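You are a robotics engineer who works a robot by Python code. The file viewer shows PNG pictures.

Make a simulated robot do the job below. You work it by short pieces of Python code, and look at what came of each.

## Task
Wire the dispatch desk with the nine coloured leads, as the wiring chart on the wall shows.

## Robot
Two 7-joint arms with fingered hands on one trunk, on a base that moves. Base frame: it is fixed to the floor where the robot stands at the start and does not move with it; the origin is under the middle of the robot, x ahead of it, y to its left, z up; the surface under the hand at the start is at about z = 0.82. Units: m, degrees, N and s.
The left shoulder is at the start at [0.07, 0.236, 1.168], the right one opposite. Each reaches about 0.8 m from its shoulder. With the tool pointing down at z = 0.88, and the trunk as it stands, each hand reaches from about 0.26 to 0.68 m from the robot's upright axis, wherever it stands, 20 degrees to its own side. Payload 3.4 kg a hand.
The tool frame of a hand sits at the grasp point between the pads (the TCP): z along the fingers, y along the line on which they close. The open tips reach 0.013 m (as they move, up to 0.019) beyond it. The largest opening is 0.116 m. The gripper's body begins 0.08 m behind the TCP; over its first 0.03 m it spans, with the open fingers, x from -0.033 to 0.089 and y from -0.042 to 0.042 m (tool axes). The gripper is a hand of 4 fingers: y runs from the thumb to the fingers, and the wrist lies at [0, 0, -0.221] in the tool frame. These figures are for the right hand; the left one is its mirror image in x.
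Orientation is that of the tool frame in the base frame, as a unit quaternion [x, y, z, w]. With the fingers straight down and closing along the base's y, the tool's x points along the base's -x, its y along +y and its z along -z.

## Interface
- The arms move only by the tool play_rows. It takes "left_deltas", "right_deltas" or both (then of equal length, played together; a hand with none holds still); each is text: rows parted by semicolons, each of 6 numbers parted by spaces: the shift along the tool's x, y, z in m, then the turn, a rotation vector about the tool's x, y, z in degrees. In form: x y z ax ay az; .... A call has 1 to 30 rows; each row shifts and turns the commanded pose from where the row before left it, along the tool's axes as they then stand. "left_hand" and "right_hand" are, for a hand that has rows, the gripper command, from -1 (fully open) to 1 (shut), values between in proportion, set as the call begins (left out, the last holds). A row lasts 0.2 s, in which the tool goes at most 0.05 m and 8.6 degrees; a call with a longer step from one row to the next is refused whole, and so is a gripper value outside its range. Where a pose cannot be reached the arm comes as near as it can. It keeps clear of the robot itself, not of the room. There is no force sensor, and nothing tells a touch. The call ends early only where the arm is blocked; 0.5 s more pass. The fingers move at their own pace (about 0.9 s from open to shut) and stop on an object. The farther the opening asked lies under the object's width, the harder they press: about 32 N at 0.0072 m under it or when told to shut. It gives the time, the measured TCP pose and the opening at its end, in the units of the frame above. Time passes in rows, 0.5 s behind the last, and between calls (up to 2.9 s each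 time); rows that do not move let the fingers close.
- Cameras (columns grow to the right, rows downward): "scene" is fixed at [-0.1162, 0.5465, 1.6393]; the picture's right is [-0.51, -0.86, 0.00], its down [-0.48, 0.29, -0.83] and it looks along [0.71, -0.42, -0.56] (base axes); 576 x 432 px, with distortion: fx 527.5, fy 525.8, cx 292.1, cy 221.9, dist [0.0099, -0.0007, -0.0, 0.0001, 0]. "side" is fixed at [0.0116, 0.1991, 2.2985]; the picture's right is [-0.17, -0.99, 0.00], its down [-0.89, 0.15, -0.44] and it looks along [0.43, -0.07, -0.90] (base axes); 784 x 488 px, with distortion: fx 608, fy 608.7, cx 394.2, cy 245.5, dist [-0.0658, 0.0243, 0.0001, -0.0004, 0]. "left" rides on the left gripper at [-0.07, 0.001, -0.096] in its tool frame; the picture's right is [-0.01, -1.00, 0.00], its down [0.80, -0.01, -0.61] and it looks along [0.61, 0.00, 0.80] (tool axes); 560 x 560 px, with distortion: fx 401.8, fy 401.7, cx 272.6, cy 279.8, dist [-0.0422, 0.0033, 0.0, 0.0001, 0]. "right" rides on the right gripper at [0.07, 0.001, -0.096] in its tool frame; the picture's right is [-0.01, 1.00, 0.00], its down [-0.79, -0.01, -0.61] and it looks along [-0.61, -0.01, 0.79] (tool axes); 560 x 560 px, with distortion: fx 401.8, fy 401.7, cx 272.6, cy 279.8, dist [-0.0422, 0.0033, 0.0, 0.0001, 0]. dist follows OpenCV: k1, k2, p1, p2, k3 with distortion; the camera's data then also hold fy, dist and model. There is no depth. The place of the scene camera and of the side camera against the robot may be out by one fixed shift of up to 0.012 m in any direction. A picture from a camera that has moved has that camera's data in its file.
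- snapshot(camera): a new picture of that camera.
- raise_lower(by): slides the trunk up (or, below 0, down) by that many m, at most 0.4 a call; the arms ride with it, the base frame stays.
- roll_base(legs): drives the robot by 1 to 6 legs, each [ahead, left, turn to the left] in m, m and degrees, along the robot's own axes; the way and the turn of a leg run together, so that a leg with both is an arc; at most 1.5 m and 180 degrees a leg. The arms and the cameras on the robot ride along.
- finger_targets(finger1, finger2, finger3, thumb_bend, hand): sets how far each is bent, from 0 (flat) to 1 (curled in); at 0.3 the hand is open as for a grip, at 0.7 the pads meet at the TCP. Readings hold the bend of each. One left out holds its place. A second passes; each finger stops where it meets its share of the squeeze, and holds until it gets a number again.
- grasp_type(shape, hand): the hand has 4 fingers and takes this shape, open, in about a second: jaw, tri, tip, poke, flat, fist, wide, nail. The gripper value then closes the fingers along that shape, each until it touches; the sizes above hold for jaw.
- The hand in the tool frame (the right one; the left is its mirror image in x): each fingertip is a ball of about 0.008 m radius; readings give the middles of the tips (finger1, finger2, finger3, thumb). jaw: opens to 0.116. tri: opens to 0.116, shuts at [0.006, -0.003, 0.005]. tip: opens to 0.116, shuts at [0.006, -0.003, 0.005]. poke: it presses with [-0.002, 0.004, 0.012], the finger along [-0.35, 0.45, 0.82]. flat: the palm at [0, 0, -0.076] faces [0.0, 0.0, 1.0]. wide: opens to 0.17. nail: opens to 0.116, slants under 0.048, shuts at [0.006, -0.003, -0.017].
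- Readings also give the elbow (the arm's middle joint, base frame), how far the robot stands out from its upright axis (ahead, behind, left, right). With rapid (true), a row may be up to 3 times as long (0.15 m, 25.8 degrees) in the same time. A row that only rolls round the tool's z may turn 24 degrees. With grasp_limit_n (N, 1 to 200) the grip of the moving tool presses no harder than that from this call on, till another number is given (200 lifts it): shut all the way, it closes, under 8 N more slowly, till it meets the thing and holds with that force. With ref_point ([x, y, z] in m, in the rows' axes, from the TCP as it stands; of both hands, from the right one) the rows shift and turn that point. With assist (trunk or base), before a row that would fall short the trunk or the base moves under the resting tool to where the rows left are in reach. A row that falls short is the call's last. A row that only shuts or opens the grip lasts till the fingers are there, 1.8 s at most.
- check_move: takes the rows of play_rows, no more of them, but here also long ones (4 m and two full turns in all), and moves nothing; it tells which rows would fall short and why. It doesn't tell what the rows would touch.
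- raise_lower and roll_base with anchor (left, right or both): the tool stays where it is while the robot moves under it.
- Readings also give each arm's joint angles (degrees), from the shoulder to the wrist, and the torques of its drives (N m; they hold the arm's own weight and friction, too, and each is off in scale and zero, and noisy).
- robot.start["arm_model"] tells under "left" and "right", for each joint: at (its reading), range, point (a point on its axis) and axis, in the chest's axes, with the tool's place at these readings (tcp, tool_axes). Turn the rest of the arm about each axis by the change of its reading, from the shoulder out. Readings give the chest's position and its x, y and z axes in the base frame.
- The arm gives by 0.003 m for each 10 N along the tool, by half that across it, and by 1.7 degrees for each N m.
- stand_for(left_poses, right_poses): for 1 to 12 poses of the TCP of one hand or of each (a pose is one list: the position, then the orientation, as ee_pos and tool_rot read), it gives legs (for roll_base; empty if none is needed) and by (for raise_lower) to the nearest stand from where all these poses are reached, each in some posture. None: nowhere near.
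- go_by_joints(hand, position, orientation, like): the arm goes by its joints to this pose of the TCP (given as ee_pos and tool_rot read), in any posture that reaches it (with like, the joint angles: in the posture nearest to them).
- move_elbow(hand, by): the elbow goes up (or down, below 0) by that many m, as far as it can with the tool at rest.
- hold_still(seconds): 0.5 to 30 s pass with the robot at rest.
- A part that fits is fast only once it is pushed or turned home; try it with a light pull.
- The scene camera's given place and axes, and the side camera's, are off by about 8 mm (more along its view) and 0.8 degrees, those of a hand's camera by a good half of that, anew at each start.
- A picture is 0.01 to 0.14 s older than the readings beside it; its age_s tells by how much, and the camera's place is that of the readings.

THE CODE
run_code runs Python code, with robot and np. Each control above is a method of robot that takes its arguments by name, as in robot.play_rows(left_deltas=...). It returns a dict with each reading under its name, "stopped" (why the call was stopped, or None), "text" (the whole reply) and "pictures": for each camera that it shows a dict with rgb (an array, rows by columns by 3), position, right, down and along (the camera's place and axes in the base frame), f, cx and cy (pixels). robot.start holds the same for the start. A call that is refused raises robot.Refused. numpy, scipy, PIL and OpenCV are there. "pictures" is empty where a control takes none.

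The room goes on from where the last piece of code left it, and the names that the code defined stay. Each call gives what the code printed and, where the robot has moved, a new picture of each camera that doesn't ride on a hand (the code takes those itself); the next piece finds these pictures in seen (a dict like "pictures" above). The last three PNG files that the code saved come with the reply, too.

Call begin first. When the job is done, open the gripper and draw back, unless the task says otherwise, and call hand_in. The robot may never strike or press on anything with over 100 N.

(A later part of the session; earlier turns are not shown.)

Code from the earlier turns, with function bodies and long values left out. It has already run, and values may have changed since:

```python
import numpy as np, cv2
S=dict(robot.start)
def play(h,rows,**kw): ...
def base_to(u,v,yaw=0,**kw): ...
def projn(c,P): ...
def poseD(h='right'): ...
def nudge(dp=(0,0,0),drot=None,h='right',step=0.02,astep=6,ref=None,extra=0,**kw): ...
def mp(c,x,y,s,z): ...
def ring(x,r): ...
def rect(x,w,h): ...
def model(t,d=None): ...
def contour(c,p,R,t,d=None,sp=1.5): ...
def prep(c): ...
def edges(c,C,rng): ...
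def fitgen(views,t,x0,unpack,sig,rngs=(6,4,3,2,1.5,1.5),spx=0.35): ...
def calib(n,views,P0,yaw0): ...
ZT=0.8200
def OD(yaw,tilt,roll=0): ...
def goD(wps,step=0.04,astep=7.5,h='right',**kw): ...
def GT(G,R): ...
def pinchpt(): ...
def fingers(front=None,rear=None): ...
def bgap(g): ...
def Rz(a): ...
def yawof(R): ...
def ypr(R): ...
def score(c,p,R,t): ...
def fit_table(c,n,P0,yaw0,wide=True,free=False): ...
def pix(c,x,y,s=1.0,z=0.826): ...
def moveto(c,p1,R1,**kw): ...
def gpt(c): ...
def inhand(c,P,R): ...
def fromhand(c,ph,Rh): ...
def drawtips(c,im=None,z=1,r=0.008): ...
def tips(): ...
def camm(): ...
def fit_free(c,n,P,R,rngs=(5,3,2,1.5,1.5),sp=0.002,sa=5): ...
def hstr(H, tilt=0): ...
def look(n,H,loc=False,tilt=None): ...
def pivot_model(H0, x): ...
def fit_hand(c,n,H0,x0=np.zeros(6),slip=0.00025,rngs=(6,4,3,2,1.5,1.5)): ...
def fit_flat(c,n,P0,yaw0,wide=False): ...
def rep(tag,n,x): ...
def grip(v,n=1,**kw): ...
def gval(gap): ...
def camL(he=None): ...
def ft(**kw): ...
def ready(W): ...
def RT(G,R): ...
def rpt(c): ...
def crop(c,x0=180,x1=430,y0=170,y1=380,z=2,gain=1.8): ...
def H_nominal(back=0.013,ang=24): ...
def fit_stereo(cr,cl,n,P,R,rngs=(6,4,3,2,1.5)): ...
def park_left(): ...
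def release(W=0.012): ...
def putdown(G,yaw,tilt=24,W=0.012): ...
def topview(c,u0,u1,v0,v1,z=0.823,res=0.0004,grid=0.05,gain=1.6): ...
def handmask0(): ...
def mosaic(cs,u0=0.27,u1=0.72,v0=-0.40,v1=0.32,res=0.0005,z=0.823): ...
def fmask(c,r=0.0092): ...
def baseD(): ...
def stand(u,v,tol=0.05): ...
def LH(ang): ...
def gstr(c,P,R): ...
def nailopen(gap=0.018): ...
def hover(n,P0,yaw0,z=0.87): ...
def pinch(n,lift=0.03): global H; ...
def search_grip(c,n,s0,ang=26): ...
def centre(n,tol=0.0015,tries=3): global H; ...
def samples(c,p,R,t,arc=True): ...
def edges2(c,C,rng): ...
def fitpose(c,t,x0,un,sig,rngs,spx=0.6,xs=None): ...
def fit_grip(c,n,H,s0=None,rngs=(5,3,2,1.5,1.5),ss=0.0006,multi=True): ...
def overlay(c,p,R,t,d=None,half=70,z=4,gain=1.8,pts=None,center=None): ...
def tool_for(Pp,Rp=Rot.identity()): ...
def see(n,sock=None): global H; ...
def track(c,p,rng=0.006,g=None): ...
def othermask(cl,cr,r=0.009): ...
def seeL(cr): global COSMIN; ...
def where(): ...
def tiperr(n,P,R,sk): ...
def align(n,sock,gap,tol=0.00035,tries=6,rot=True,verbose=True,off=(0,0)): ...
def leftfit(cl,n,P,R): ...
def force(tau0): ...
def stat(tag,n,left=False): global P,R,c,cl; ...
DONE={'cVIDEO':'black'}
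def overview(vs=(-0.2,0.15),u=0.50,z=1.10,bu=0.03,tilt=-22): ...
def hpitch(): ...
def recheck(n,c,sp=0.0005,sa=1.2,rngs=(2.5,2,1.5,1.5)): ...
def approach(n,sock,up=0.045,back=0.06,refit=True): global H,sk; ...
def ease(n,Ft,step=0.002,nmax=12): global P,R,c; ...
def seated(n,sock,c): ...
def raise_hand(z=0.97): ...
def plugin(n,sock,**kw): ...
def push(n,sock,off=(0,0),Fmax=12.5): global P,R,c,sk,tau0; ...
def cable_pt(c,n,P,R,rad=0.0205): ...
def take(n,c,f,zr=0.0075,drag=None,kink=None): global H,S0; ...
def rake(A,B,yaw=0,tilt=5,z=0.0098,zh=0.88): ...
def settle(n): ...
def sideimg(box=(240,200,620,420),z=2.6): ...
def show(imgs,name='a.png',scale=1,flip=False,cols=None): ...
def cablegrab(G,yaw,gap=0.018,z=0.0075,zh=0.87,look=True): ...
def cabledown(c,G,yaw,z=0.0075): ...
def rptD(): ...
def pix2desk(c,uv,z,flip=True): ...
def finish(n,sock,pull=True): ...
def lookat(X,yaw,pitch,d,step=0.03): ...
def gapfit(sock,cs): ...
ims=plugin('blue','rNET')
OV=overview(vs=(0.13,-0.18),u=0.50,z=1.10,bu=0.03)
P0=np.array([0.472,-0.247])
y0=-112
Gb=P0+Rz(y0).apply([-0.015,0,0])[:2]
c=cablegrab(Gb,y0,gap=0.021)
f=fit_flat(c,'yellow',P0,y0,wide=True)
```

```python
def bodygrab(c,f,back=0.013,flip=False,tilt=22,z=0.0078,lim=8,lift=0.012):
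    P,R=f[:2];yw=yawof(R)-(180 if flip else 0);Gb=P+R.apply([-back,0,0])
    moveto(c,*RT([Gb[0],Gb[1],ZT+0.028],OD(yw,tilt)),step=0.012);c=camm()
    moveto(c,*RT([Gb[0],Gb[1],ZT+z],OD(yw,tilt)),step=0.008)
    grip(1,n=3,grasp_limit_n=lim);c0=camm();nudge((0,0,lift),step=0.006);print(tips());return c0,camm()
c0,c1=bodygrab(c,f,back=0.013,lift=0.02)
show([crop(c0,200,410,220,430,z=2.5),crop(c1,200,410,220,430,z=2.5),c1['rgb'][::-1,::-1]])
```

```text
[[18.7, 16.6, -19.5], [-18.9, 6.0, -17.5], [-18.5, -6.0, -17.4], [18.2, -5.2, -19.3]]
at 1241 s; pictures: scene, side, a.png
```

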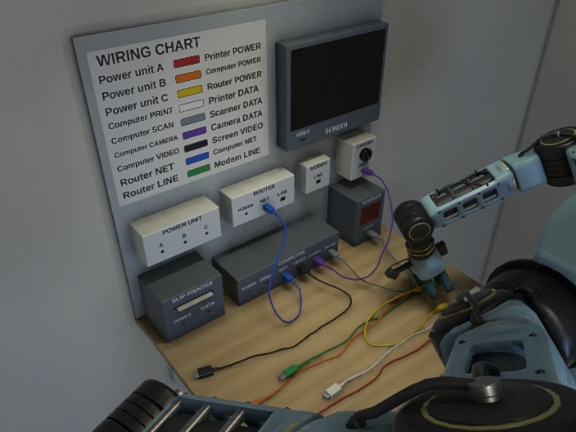

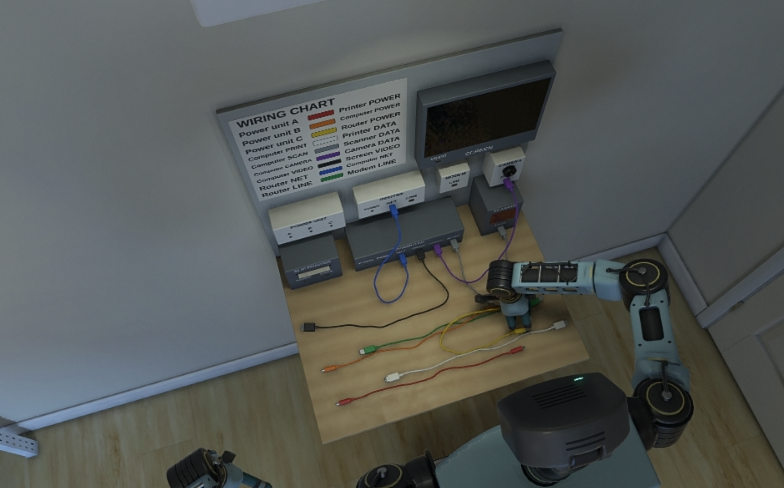

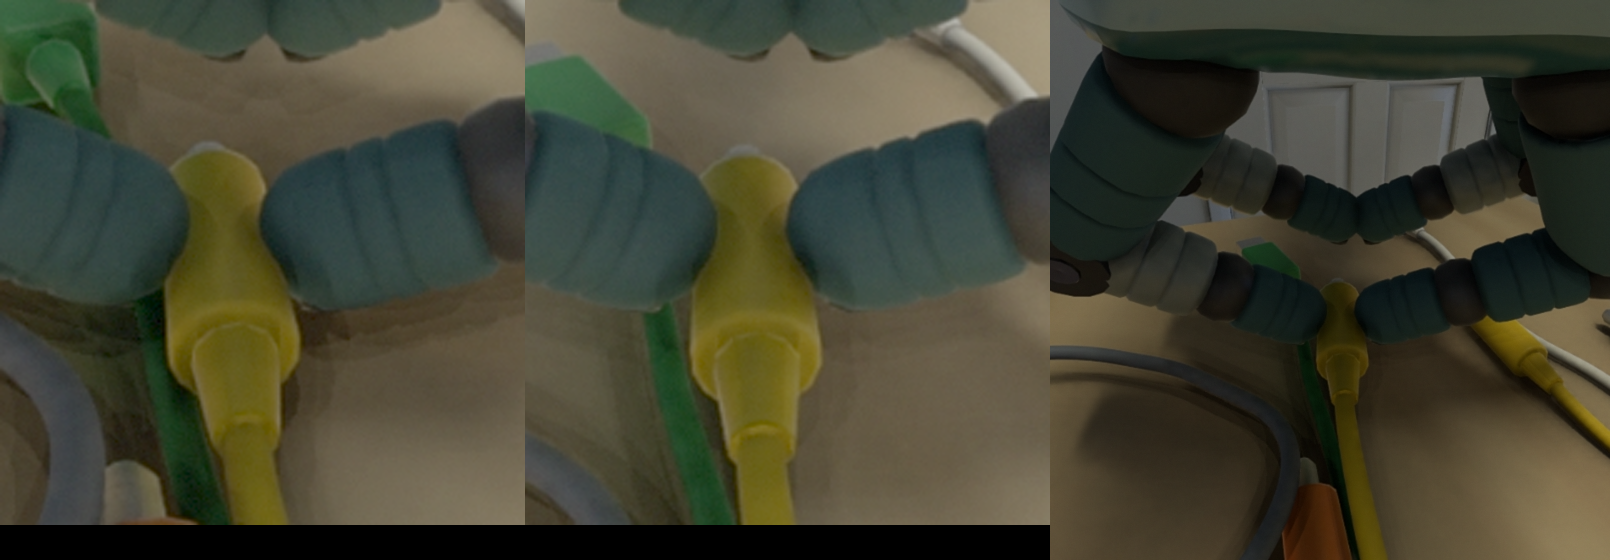

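```python
z=0.856
goD([RT([0.495,-0.16,z],OD(-97,20)),RT([0.51,-0.07,z],OD(-88,20))],step=0.014,astep=5)
i0=sideimg((290,250,600,430),3)
base_to(0.04,0.17,anchor='right')
goD([RT([0.518,0.02,z],OD(-70,20)),RT([0.518,0.08,z],OD(-45,20))],step=0.014,astep=5)
c1=camm();print(tips(),S['right_joint angles'])
show([i0,sideimg((290,250,600,430),3),cv2.resize(c1['rgb'][::-1,::-1],(400,400))])
```

```text
[[18.6, 12.2, -20.0], [-19.2, 4.5, -16.8], [-18.5, -6.0, -17.4], [19.8, -1.7, -20.0]] [77.7, 19.2, -112.0, 86.3, 60.1, -73.6, 33.6]
at 1251 s; pictures: scene, side, a.png
```

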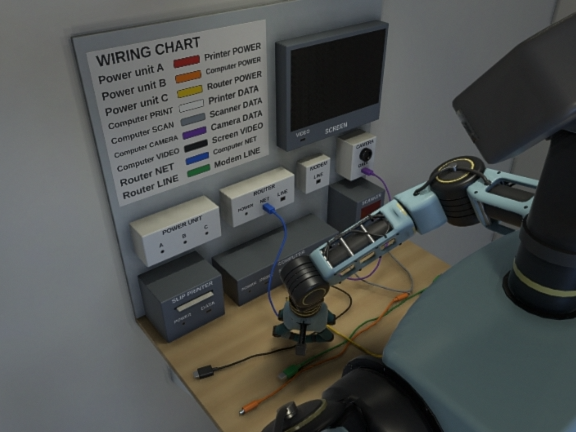

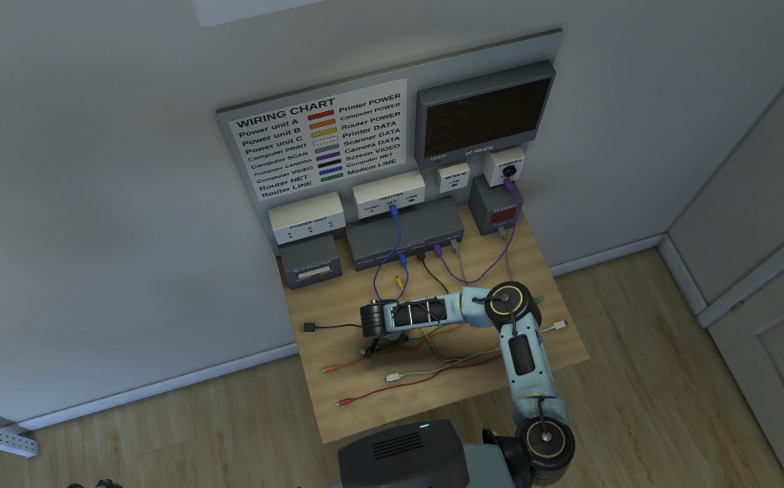

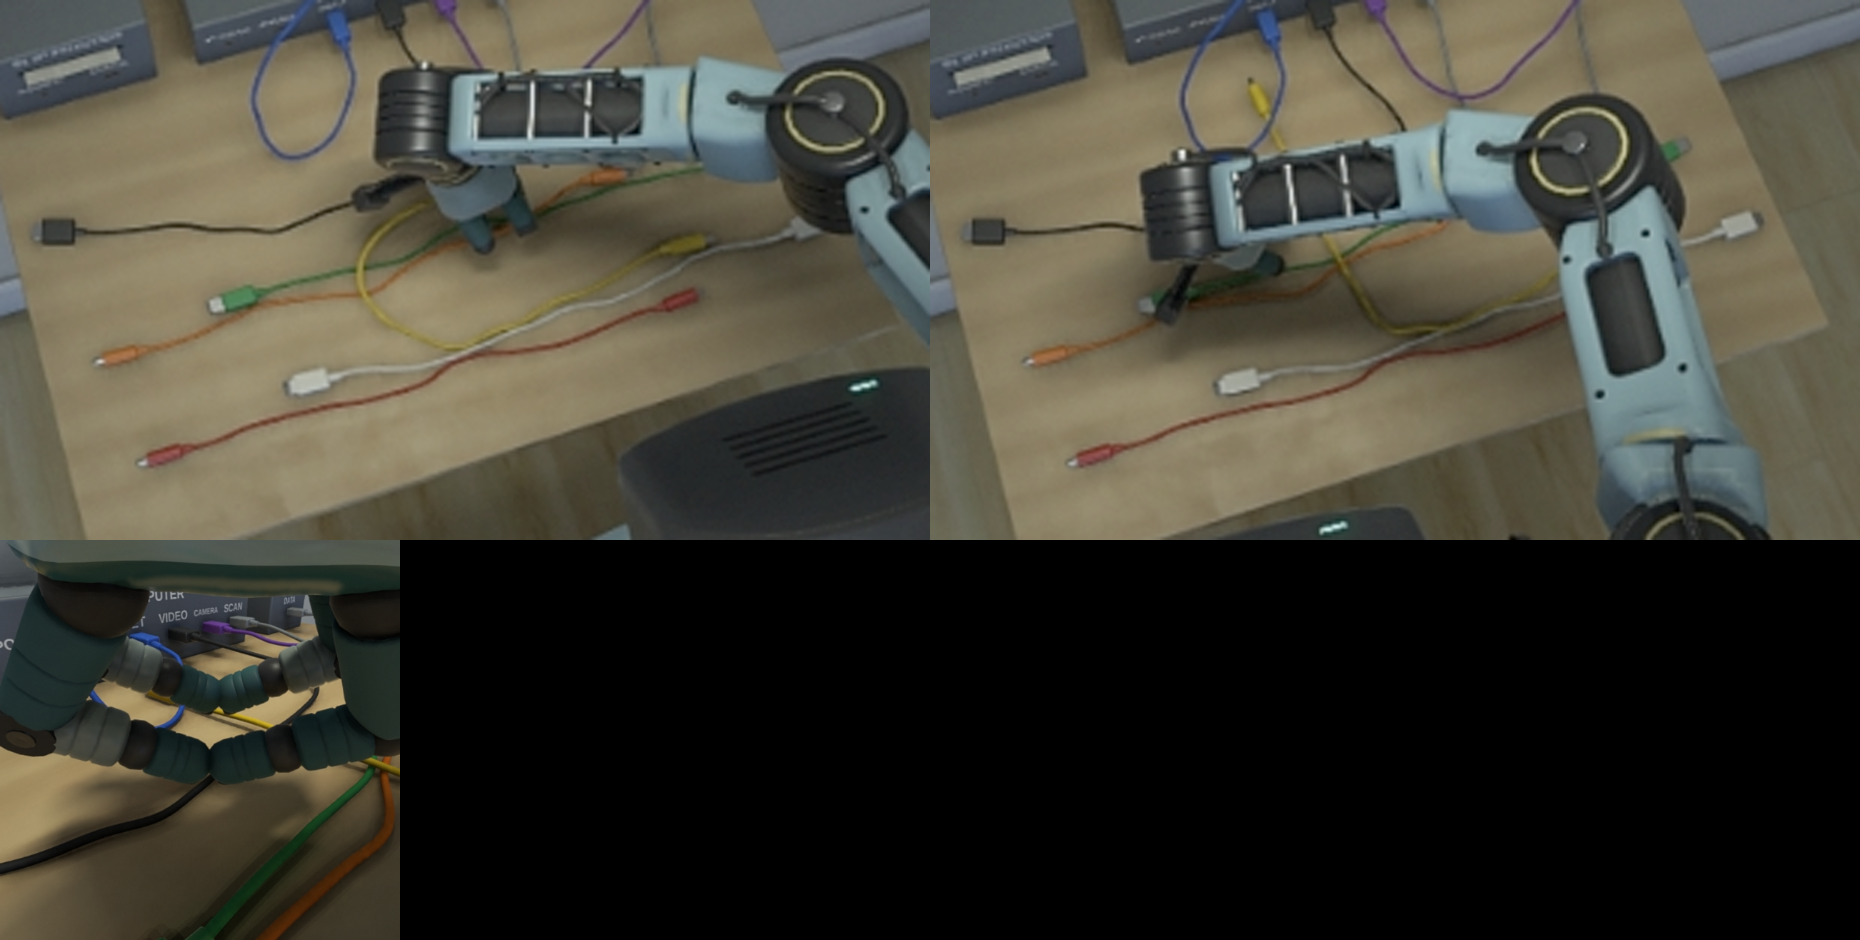

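```python
nailopen();nudge((-0.02,0,0.08),step=0.03)
goD([RT([0.50,0.0,1.02],OD(0,10))])
OV=overview(vs=(-0.05,),u=0.50,z=1.08,bu=0.04)
show([mosaic(OV,0.34,0.72,-0.30,0.22,res=0.0004),OV[0]['rgb'][::-1,::-1]])
```

```text
at 1260 s; pictures: scene, side, a.png
```

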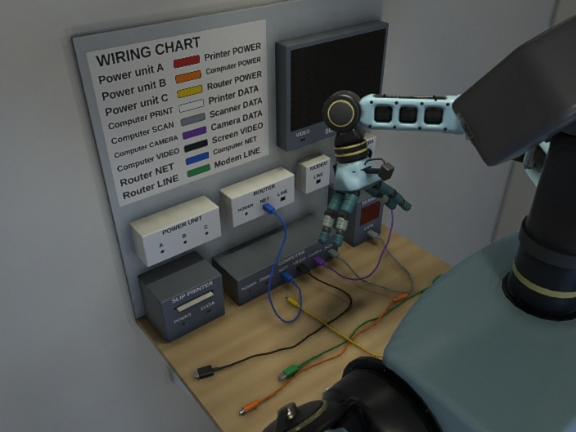

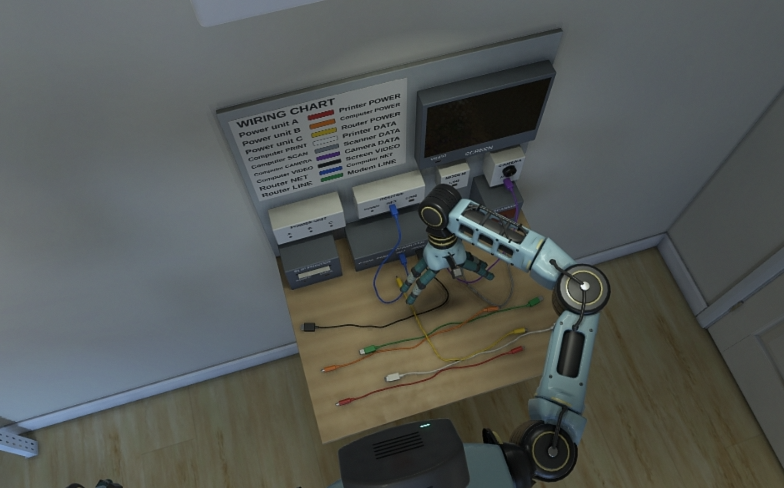

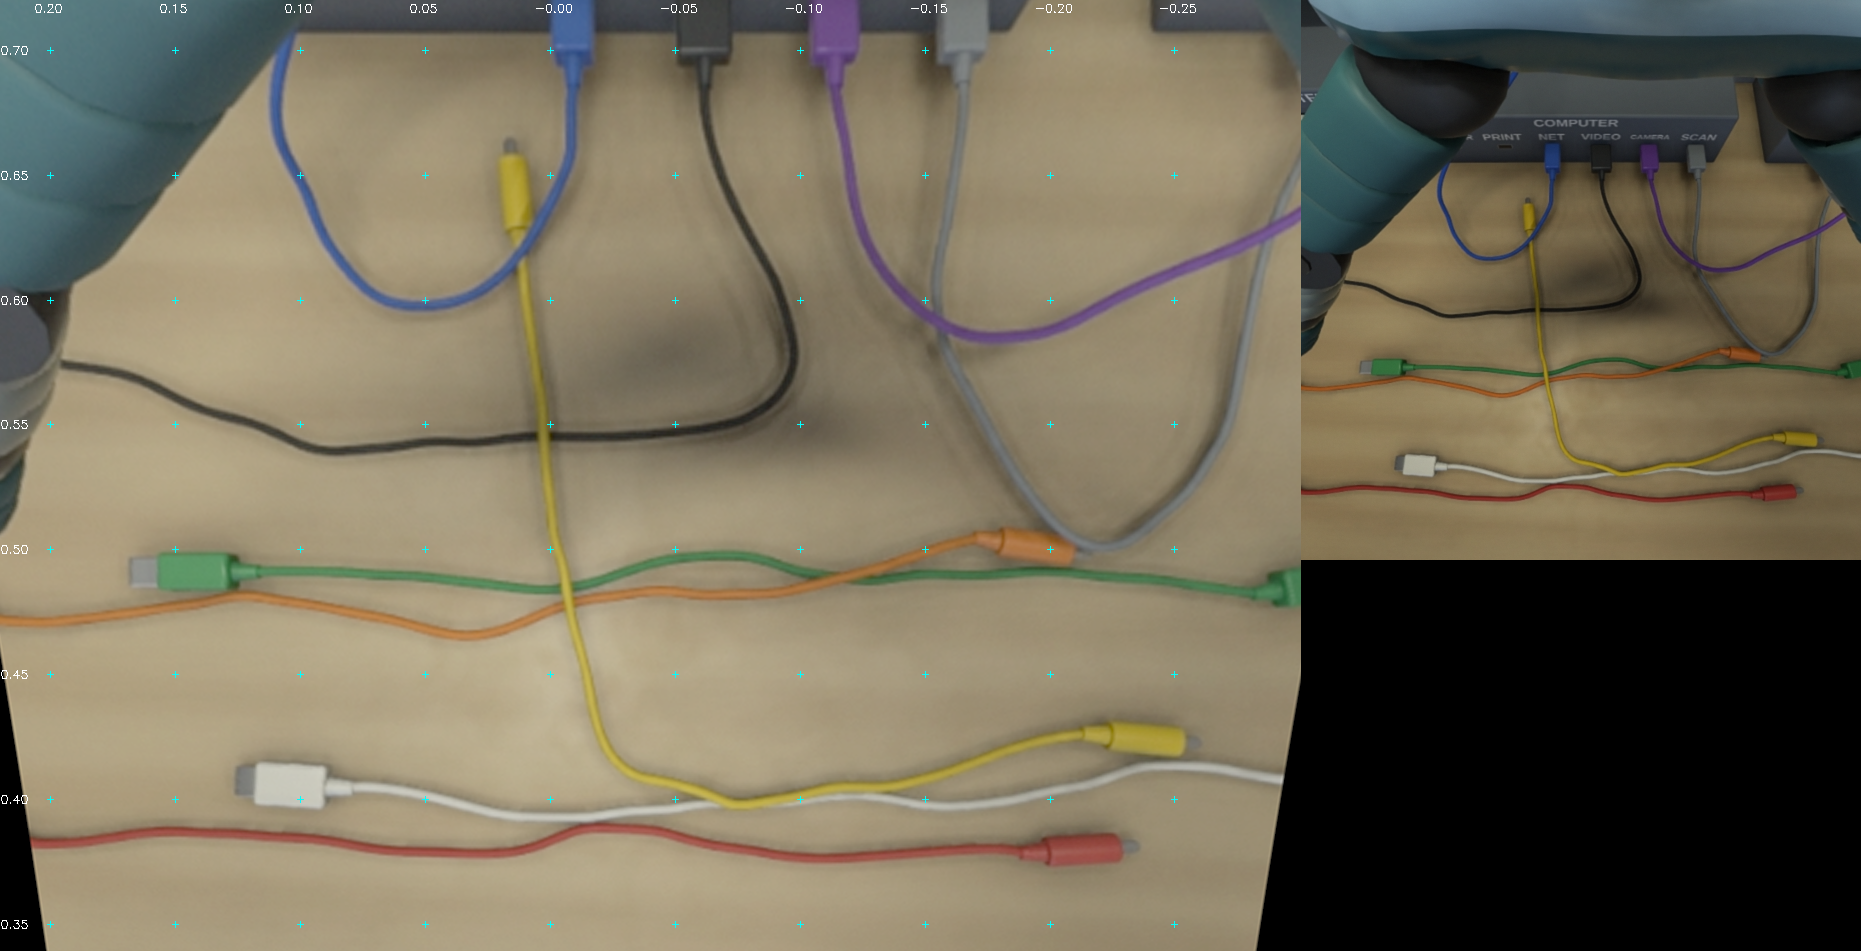

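```python
G0=np.array([0.519,0.0005]);yc=7
c=cablegrab(G0,yc)
im=c['rgb'].copy();u=projn(c,np.array([[G0[0],G0[1],ZT+0.006]]))[0];cv2.circle(im,(int(u[0]),int(u[1])),4,(255,0,255),1)
cabledown(c,G0,yc,z=0.008);print(tips())
play('right',[[0]*6],grasp_limit_n=200);nudge((0,0,0.012),step=0.006);c1=camm()
show([im[::-1,::-1],c1['rgb'][::-1,::-1]])
```

```text
[[19.7, 9.2, -15.8], [-19.2, 5.5, -15.0], [-18.5, -6.1, -16.5], [19.4, -5.7, -16.5]]
at 1271 s; pictures: scene, side, a.png
```

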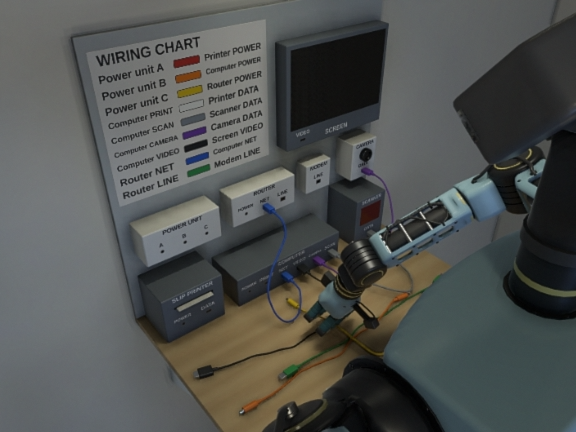

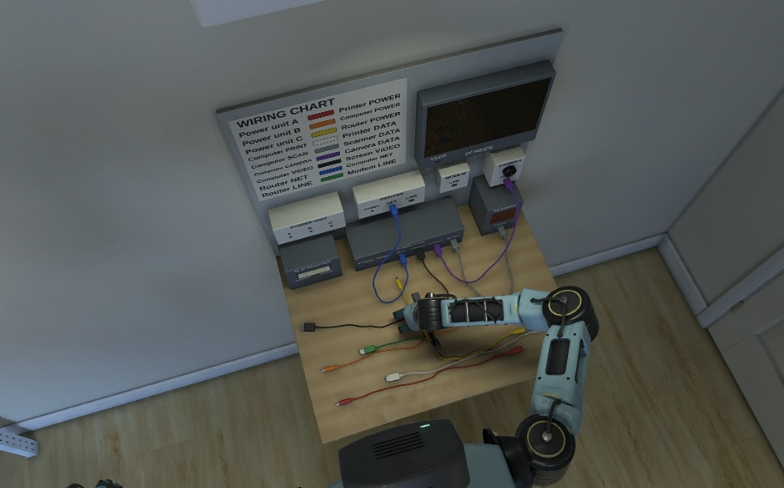

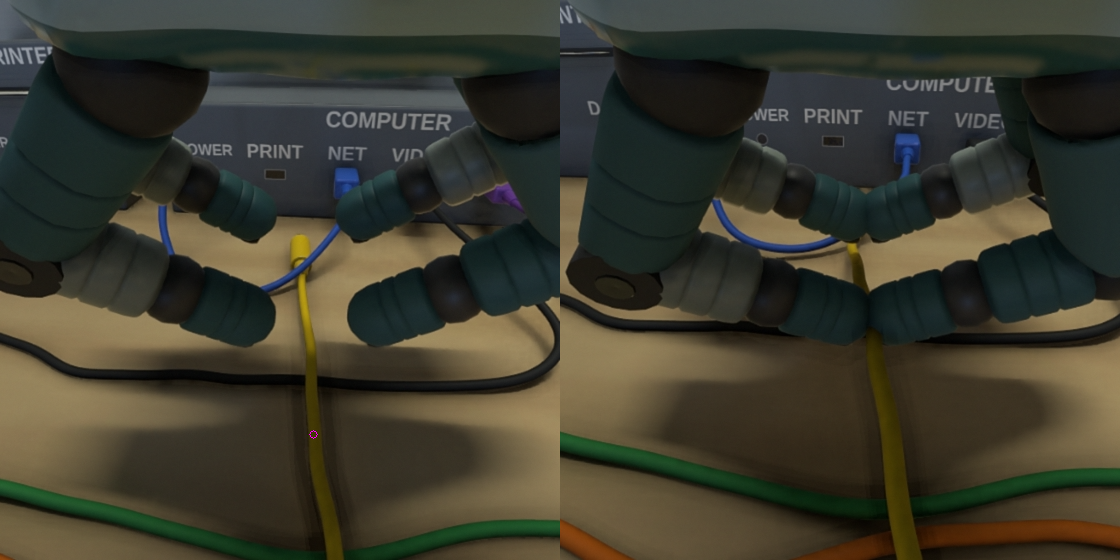

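```python
goD([RT([0.475,0.025,0.848],OD(12,20)),RT([0.445,0.055,0.87],OD(22,18))],step=0.01,astep=4)
i0=sideimg((290,250,600,430),3);c0=camm()
base_to(0.0,0.25,anchor='right')
goD([RT([0.425,0.075,0.93],OD(45,18)),RT([0.432,0.10,0.945],OD(88,18))],step=0.01,astep=5)
c1=camm();print(tips(),S['right_joint angles'])
show([i0,sideimg((290,250,600,430),3),c0['rgb'][::-1,::-1],c1['rgb'][::-1,::-1]])
```

```text
[[18.7, 8.3, -17.5], [-18.2, 4.1, -16.7], [-19.6, -5.2, -17.1], [19.3, -4.7, -17.4]] [91.4, 49.3, -113.6, 109.2, 93.4, -52.7, -122.3]
at 1281 s; pictures: scene, side, a.png
```

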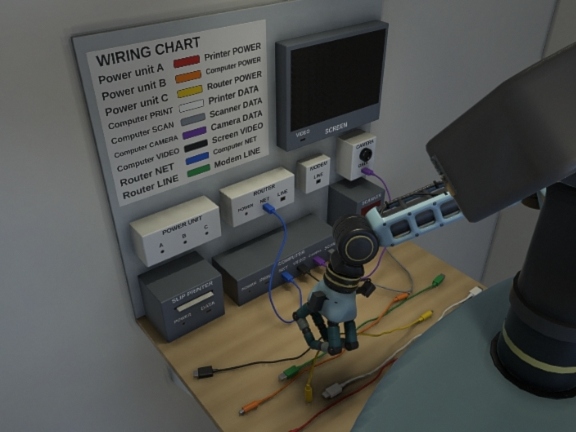

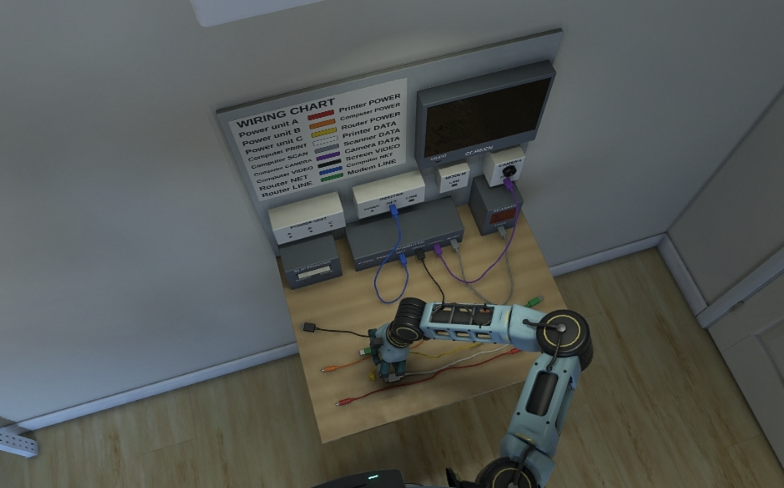

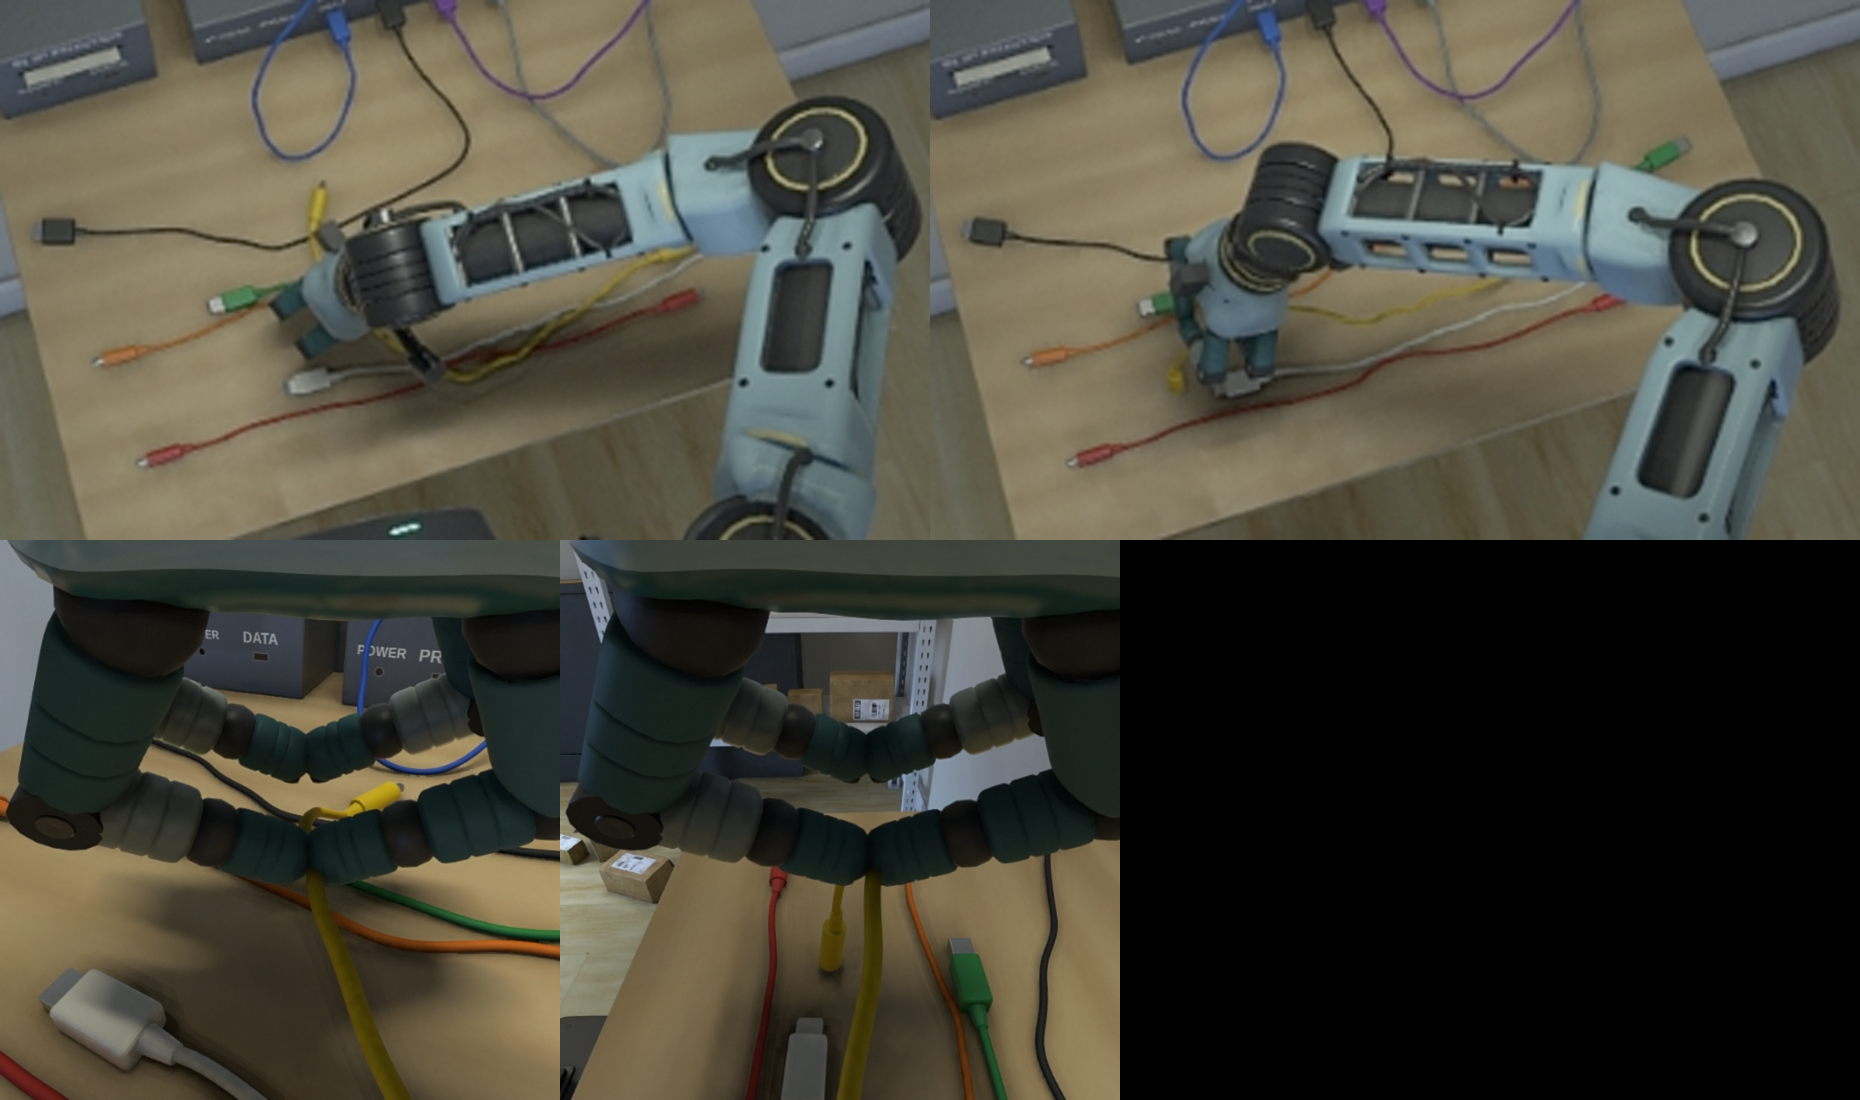

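```python
goD([RT([0.455,0.14,0.955],OD(88,18))],step=0.008)
goD([RT([0.455,0.125,0.932],OD(88,18)),RT([0.452,0.095,0.915],OD(88,18))],step=0.007);c0=camm()
goD([RT([0.447,0.075,0.88],OD(88,20)),RT([0.442,0.066,0.845],OD(88,22))],step=0.007);c1=camm()
s=robot.snapshot(camera='scene')['pictures']['scene']['rgb']
show([c0['rgb'][::-1,::-1],c1['rgb'][::-1,::-1],cv2.resize(s[250:432,180:500],None,fx=2.6,fy=2.6),sideimg((290,250,600,430),3)])
```

```text
at 1291 s; pictures: scene, side, a.png
```

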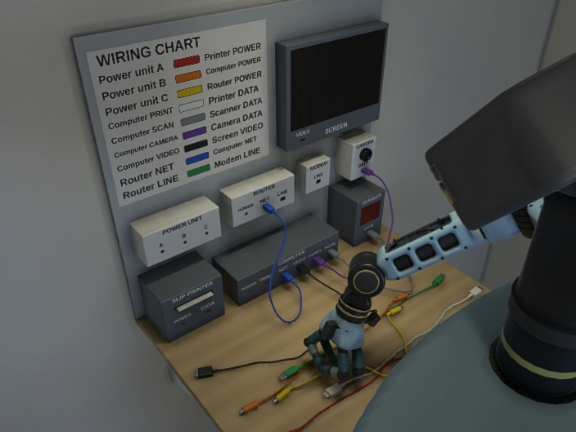

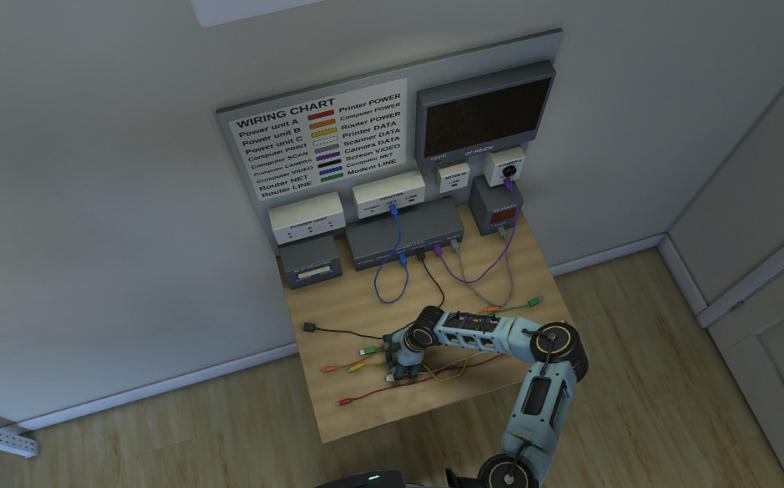

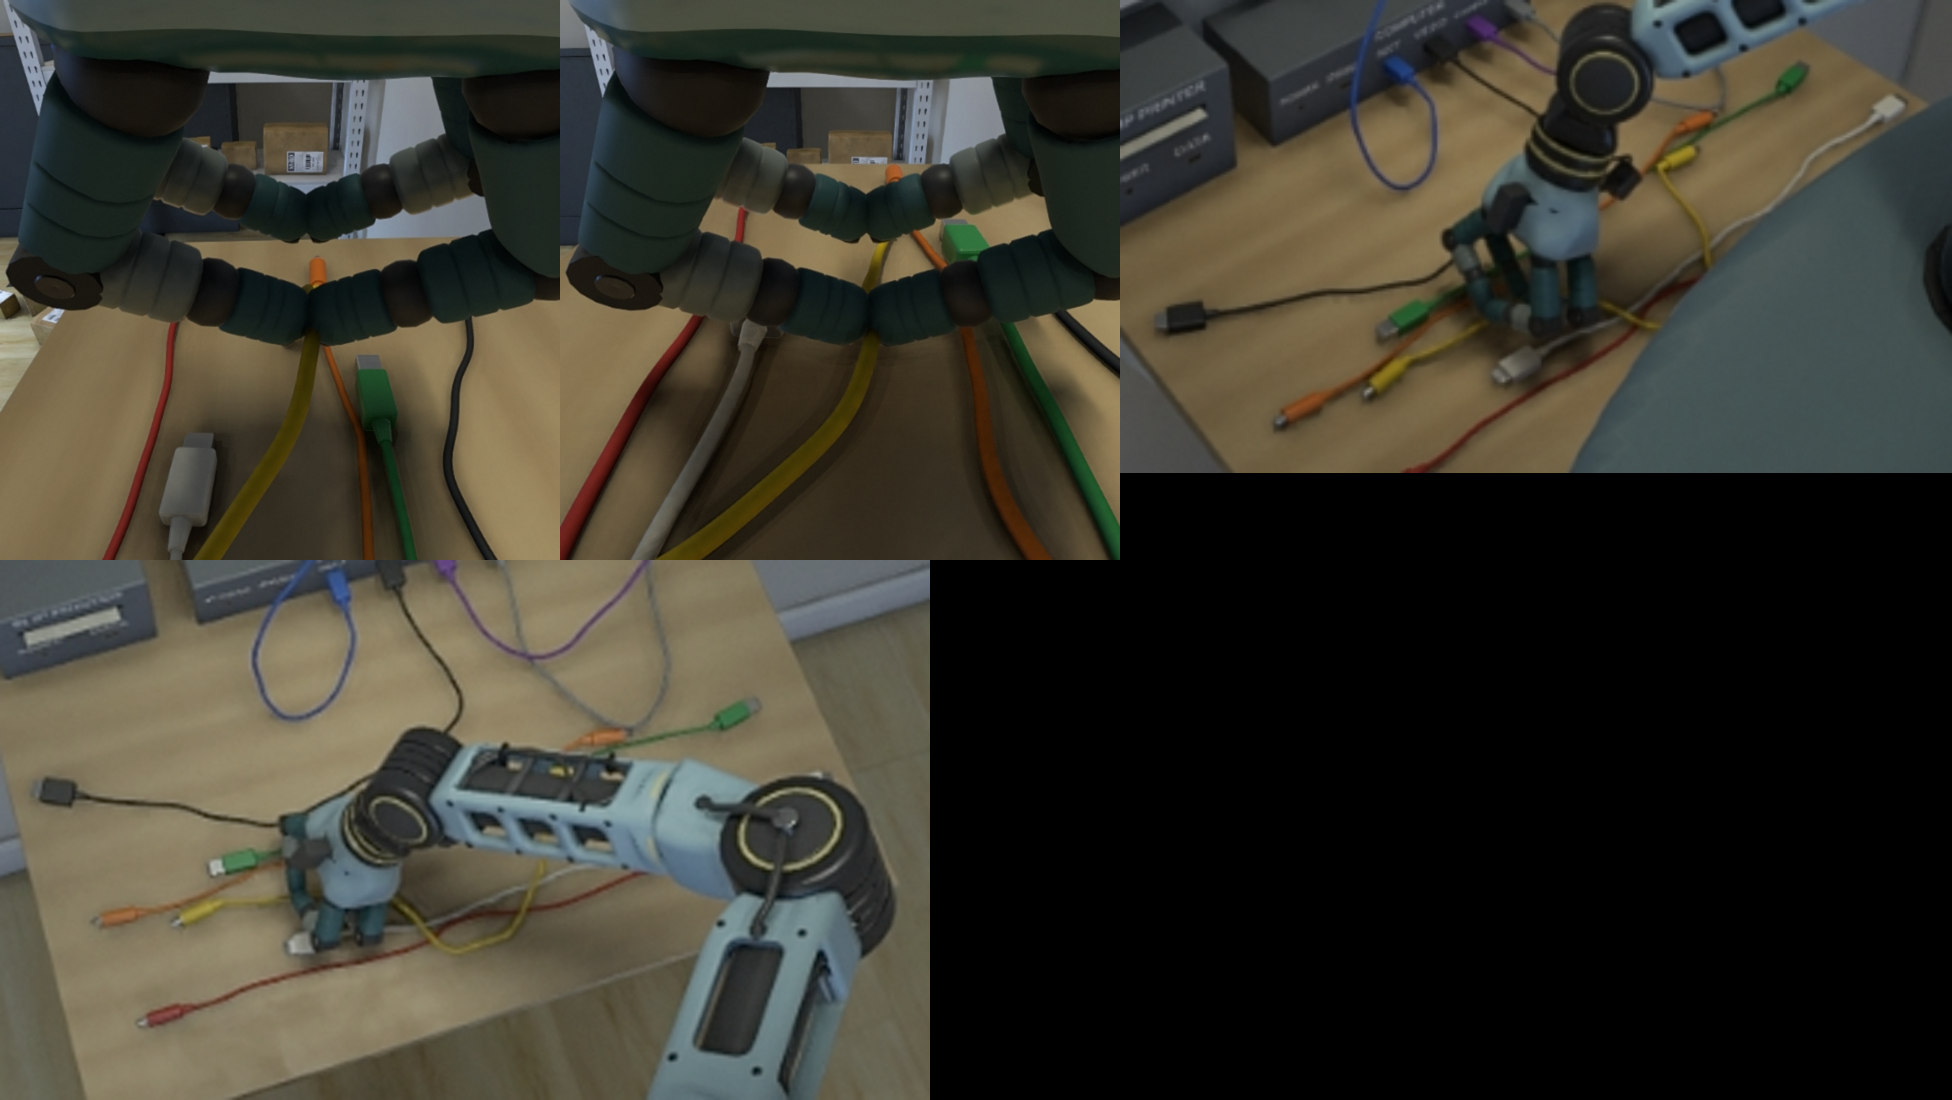

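```python
goD([RT([0.438,0.10,0.838],OD(90,22))],step=0.007);c0=camm()
goD([RT([0.436,0.135,0.836],OD(90,22))],step=0.007);c1=camm()
s=robot.snapshot(camera='scene')['pictures']['scene']['rgb']
show([cv2.resize(s[250:432,180:500],None,fx=2.6,fy=2.6),sideimg((290,250,600,430),3)])
```

```text
at 1294 s; pictures: scene, side, a.png
```

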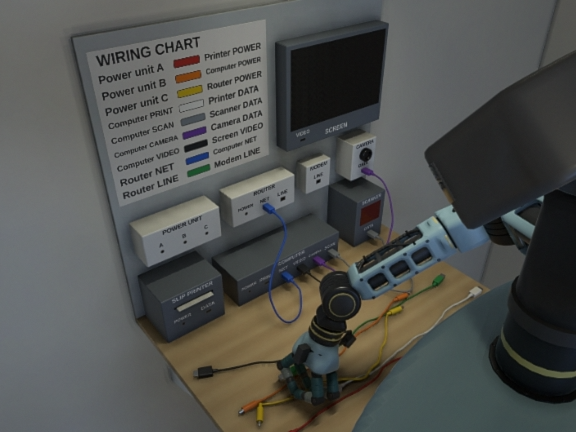

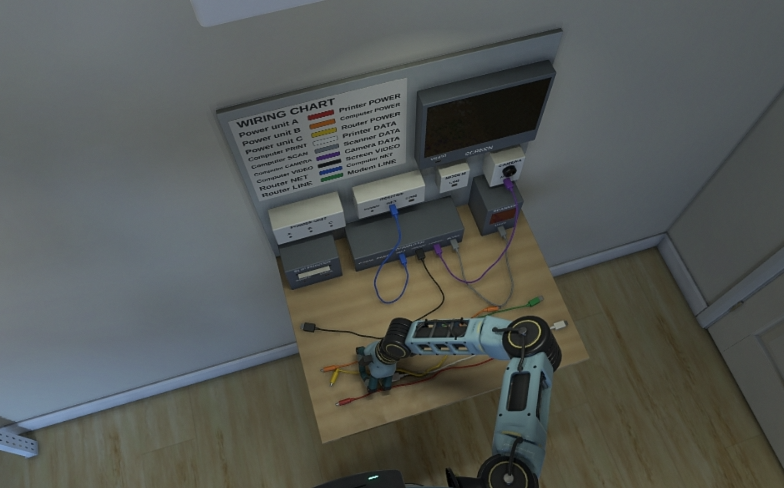

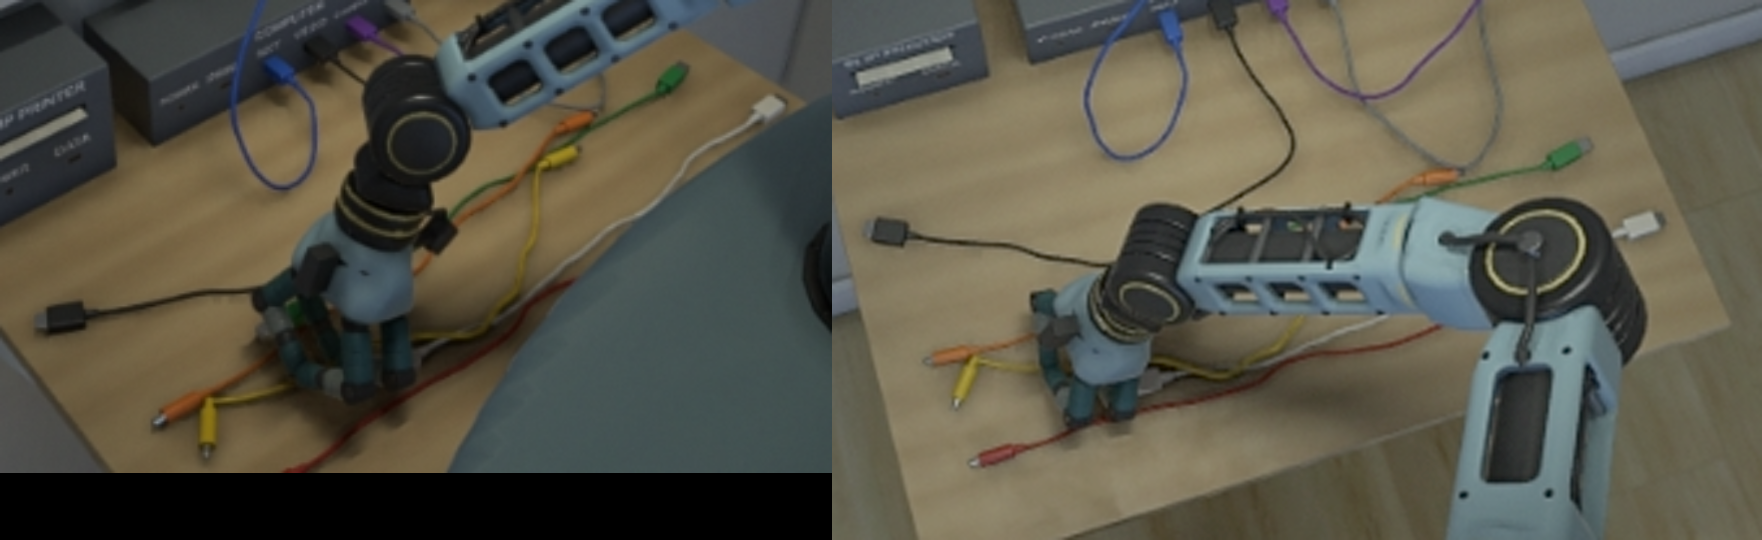

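```python
goD([RT([0.434,0.118,0.834],OD(100,22))],step=0.006,astep=4)
nudge((0,0,-0.005));grip(gval(0.018),n=3,grasp_limit_n=200);nudge((0,0,0.03),step=0.008);c0=camm()
goD([RT([0.45,0.11,0.97],OD(80,20)),RT([0.48,0.10,1.02],OD(10,10))])
OV=overview(vs=(0.13,-0.15),u=0.46,z=1.08,bu=0.0)
show([mosaic(OV,0.32,0.62,-0.40,0.32,res=0.00037)])
```

```text
at 1311 s; pictures: scene, side, a.png
```

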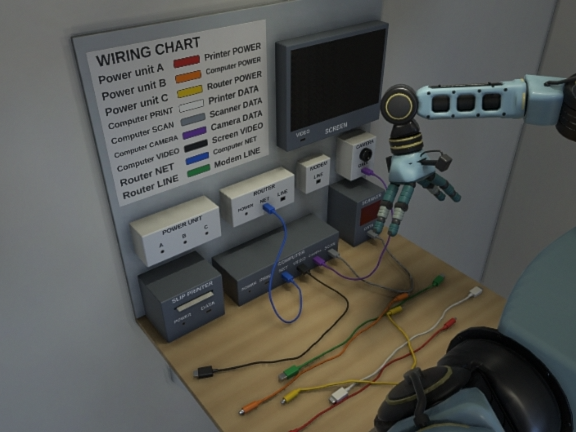

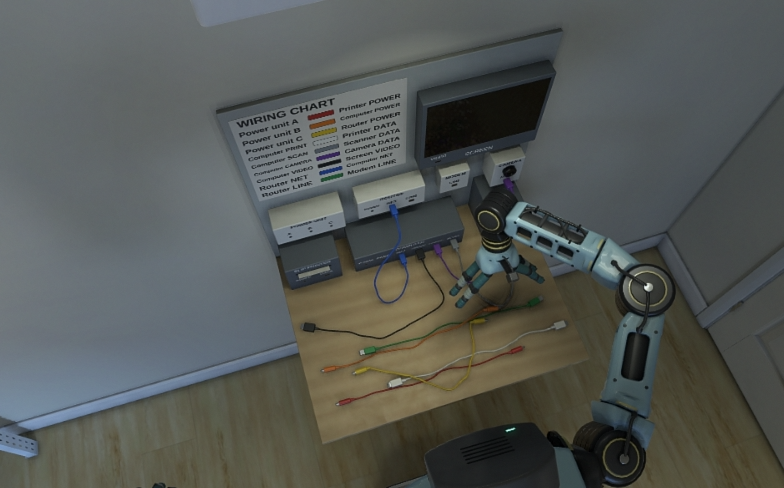

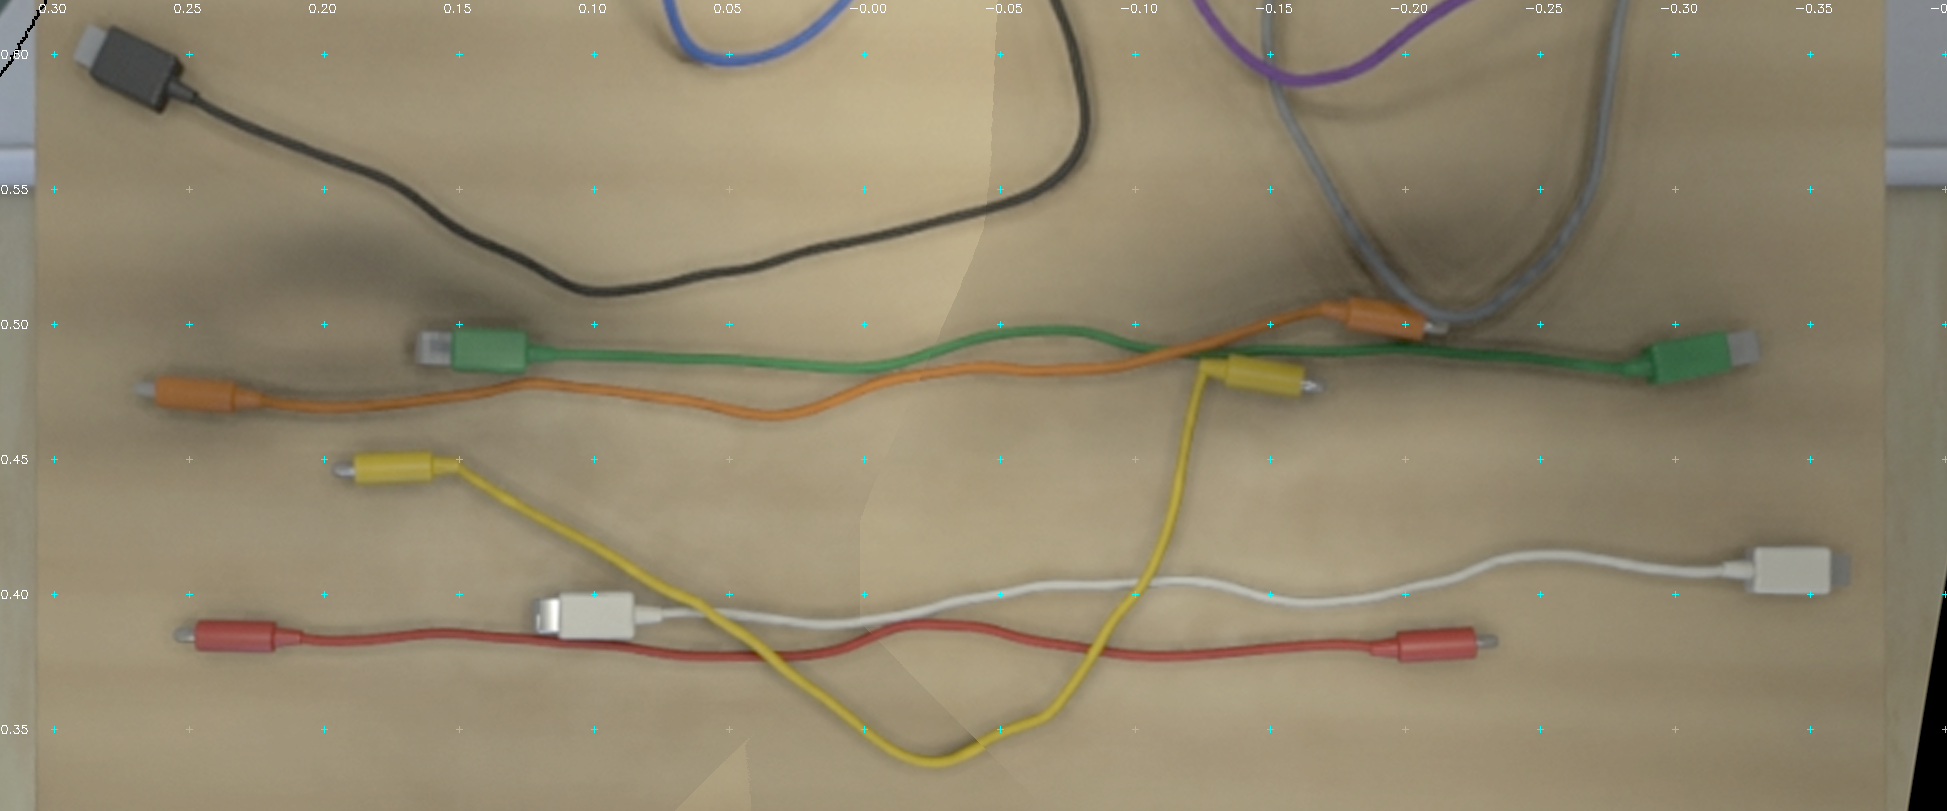

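```python
base_to(0.06,0.0)
goD([RT([0.49,-0.17,1.0],OD(-50,15))])
P0=np.array([0.4995,-0.207]);y0=-98
Gb=P0+Rz(y0).apply([-0.018,0,0])[:2]
c=cablegrab(Gb,y0,gap=0.019)
f=fit_flat(c,'orange',P0,y0,wide=True);print(f[0],yawof(f[1]),f[2]['inl'],c['n'],S['right_joint angles'])
show([overlay(c,f[0],f[1],'bar',half=70,z=3),c['rgb'][::-1,::-1]])
```

```text
[ 0.4992 -0.2053  0.8259] -98.43146362160685 0.9305555555555556 0 [88.8, 27.8, -124.4, 92.3, 80.6, -76.7, 75.9]
at 1321 s; pictures: scene, side, a.png
```

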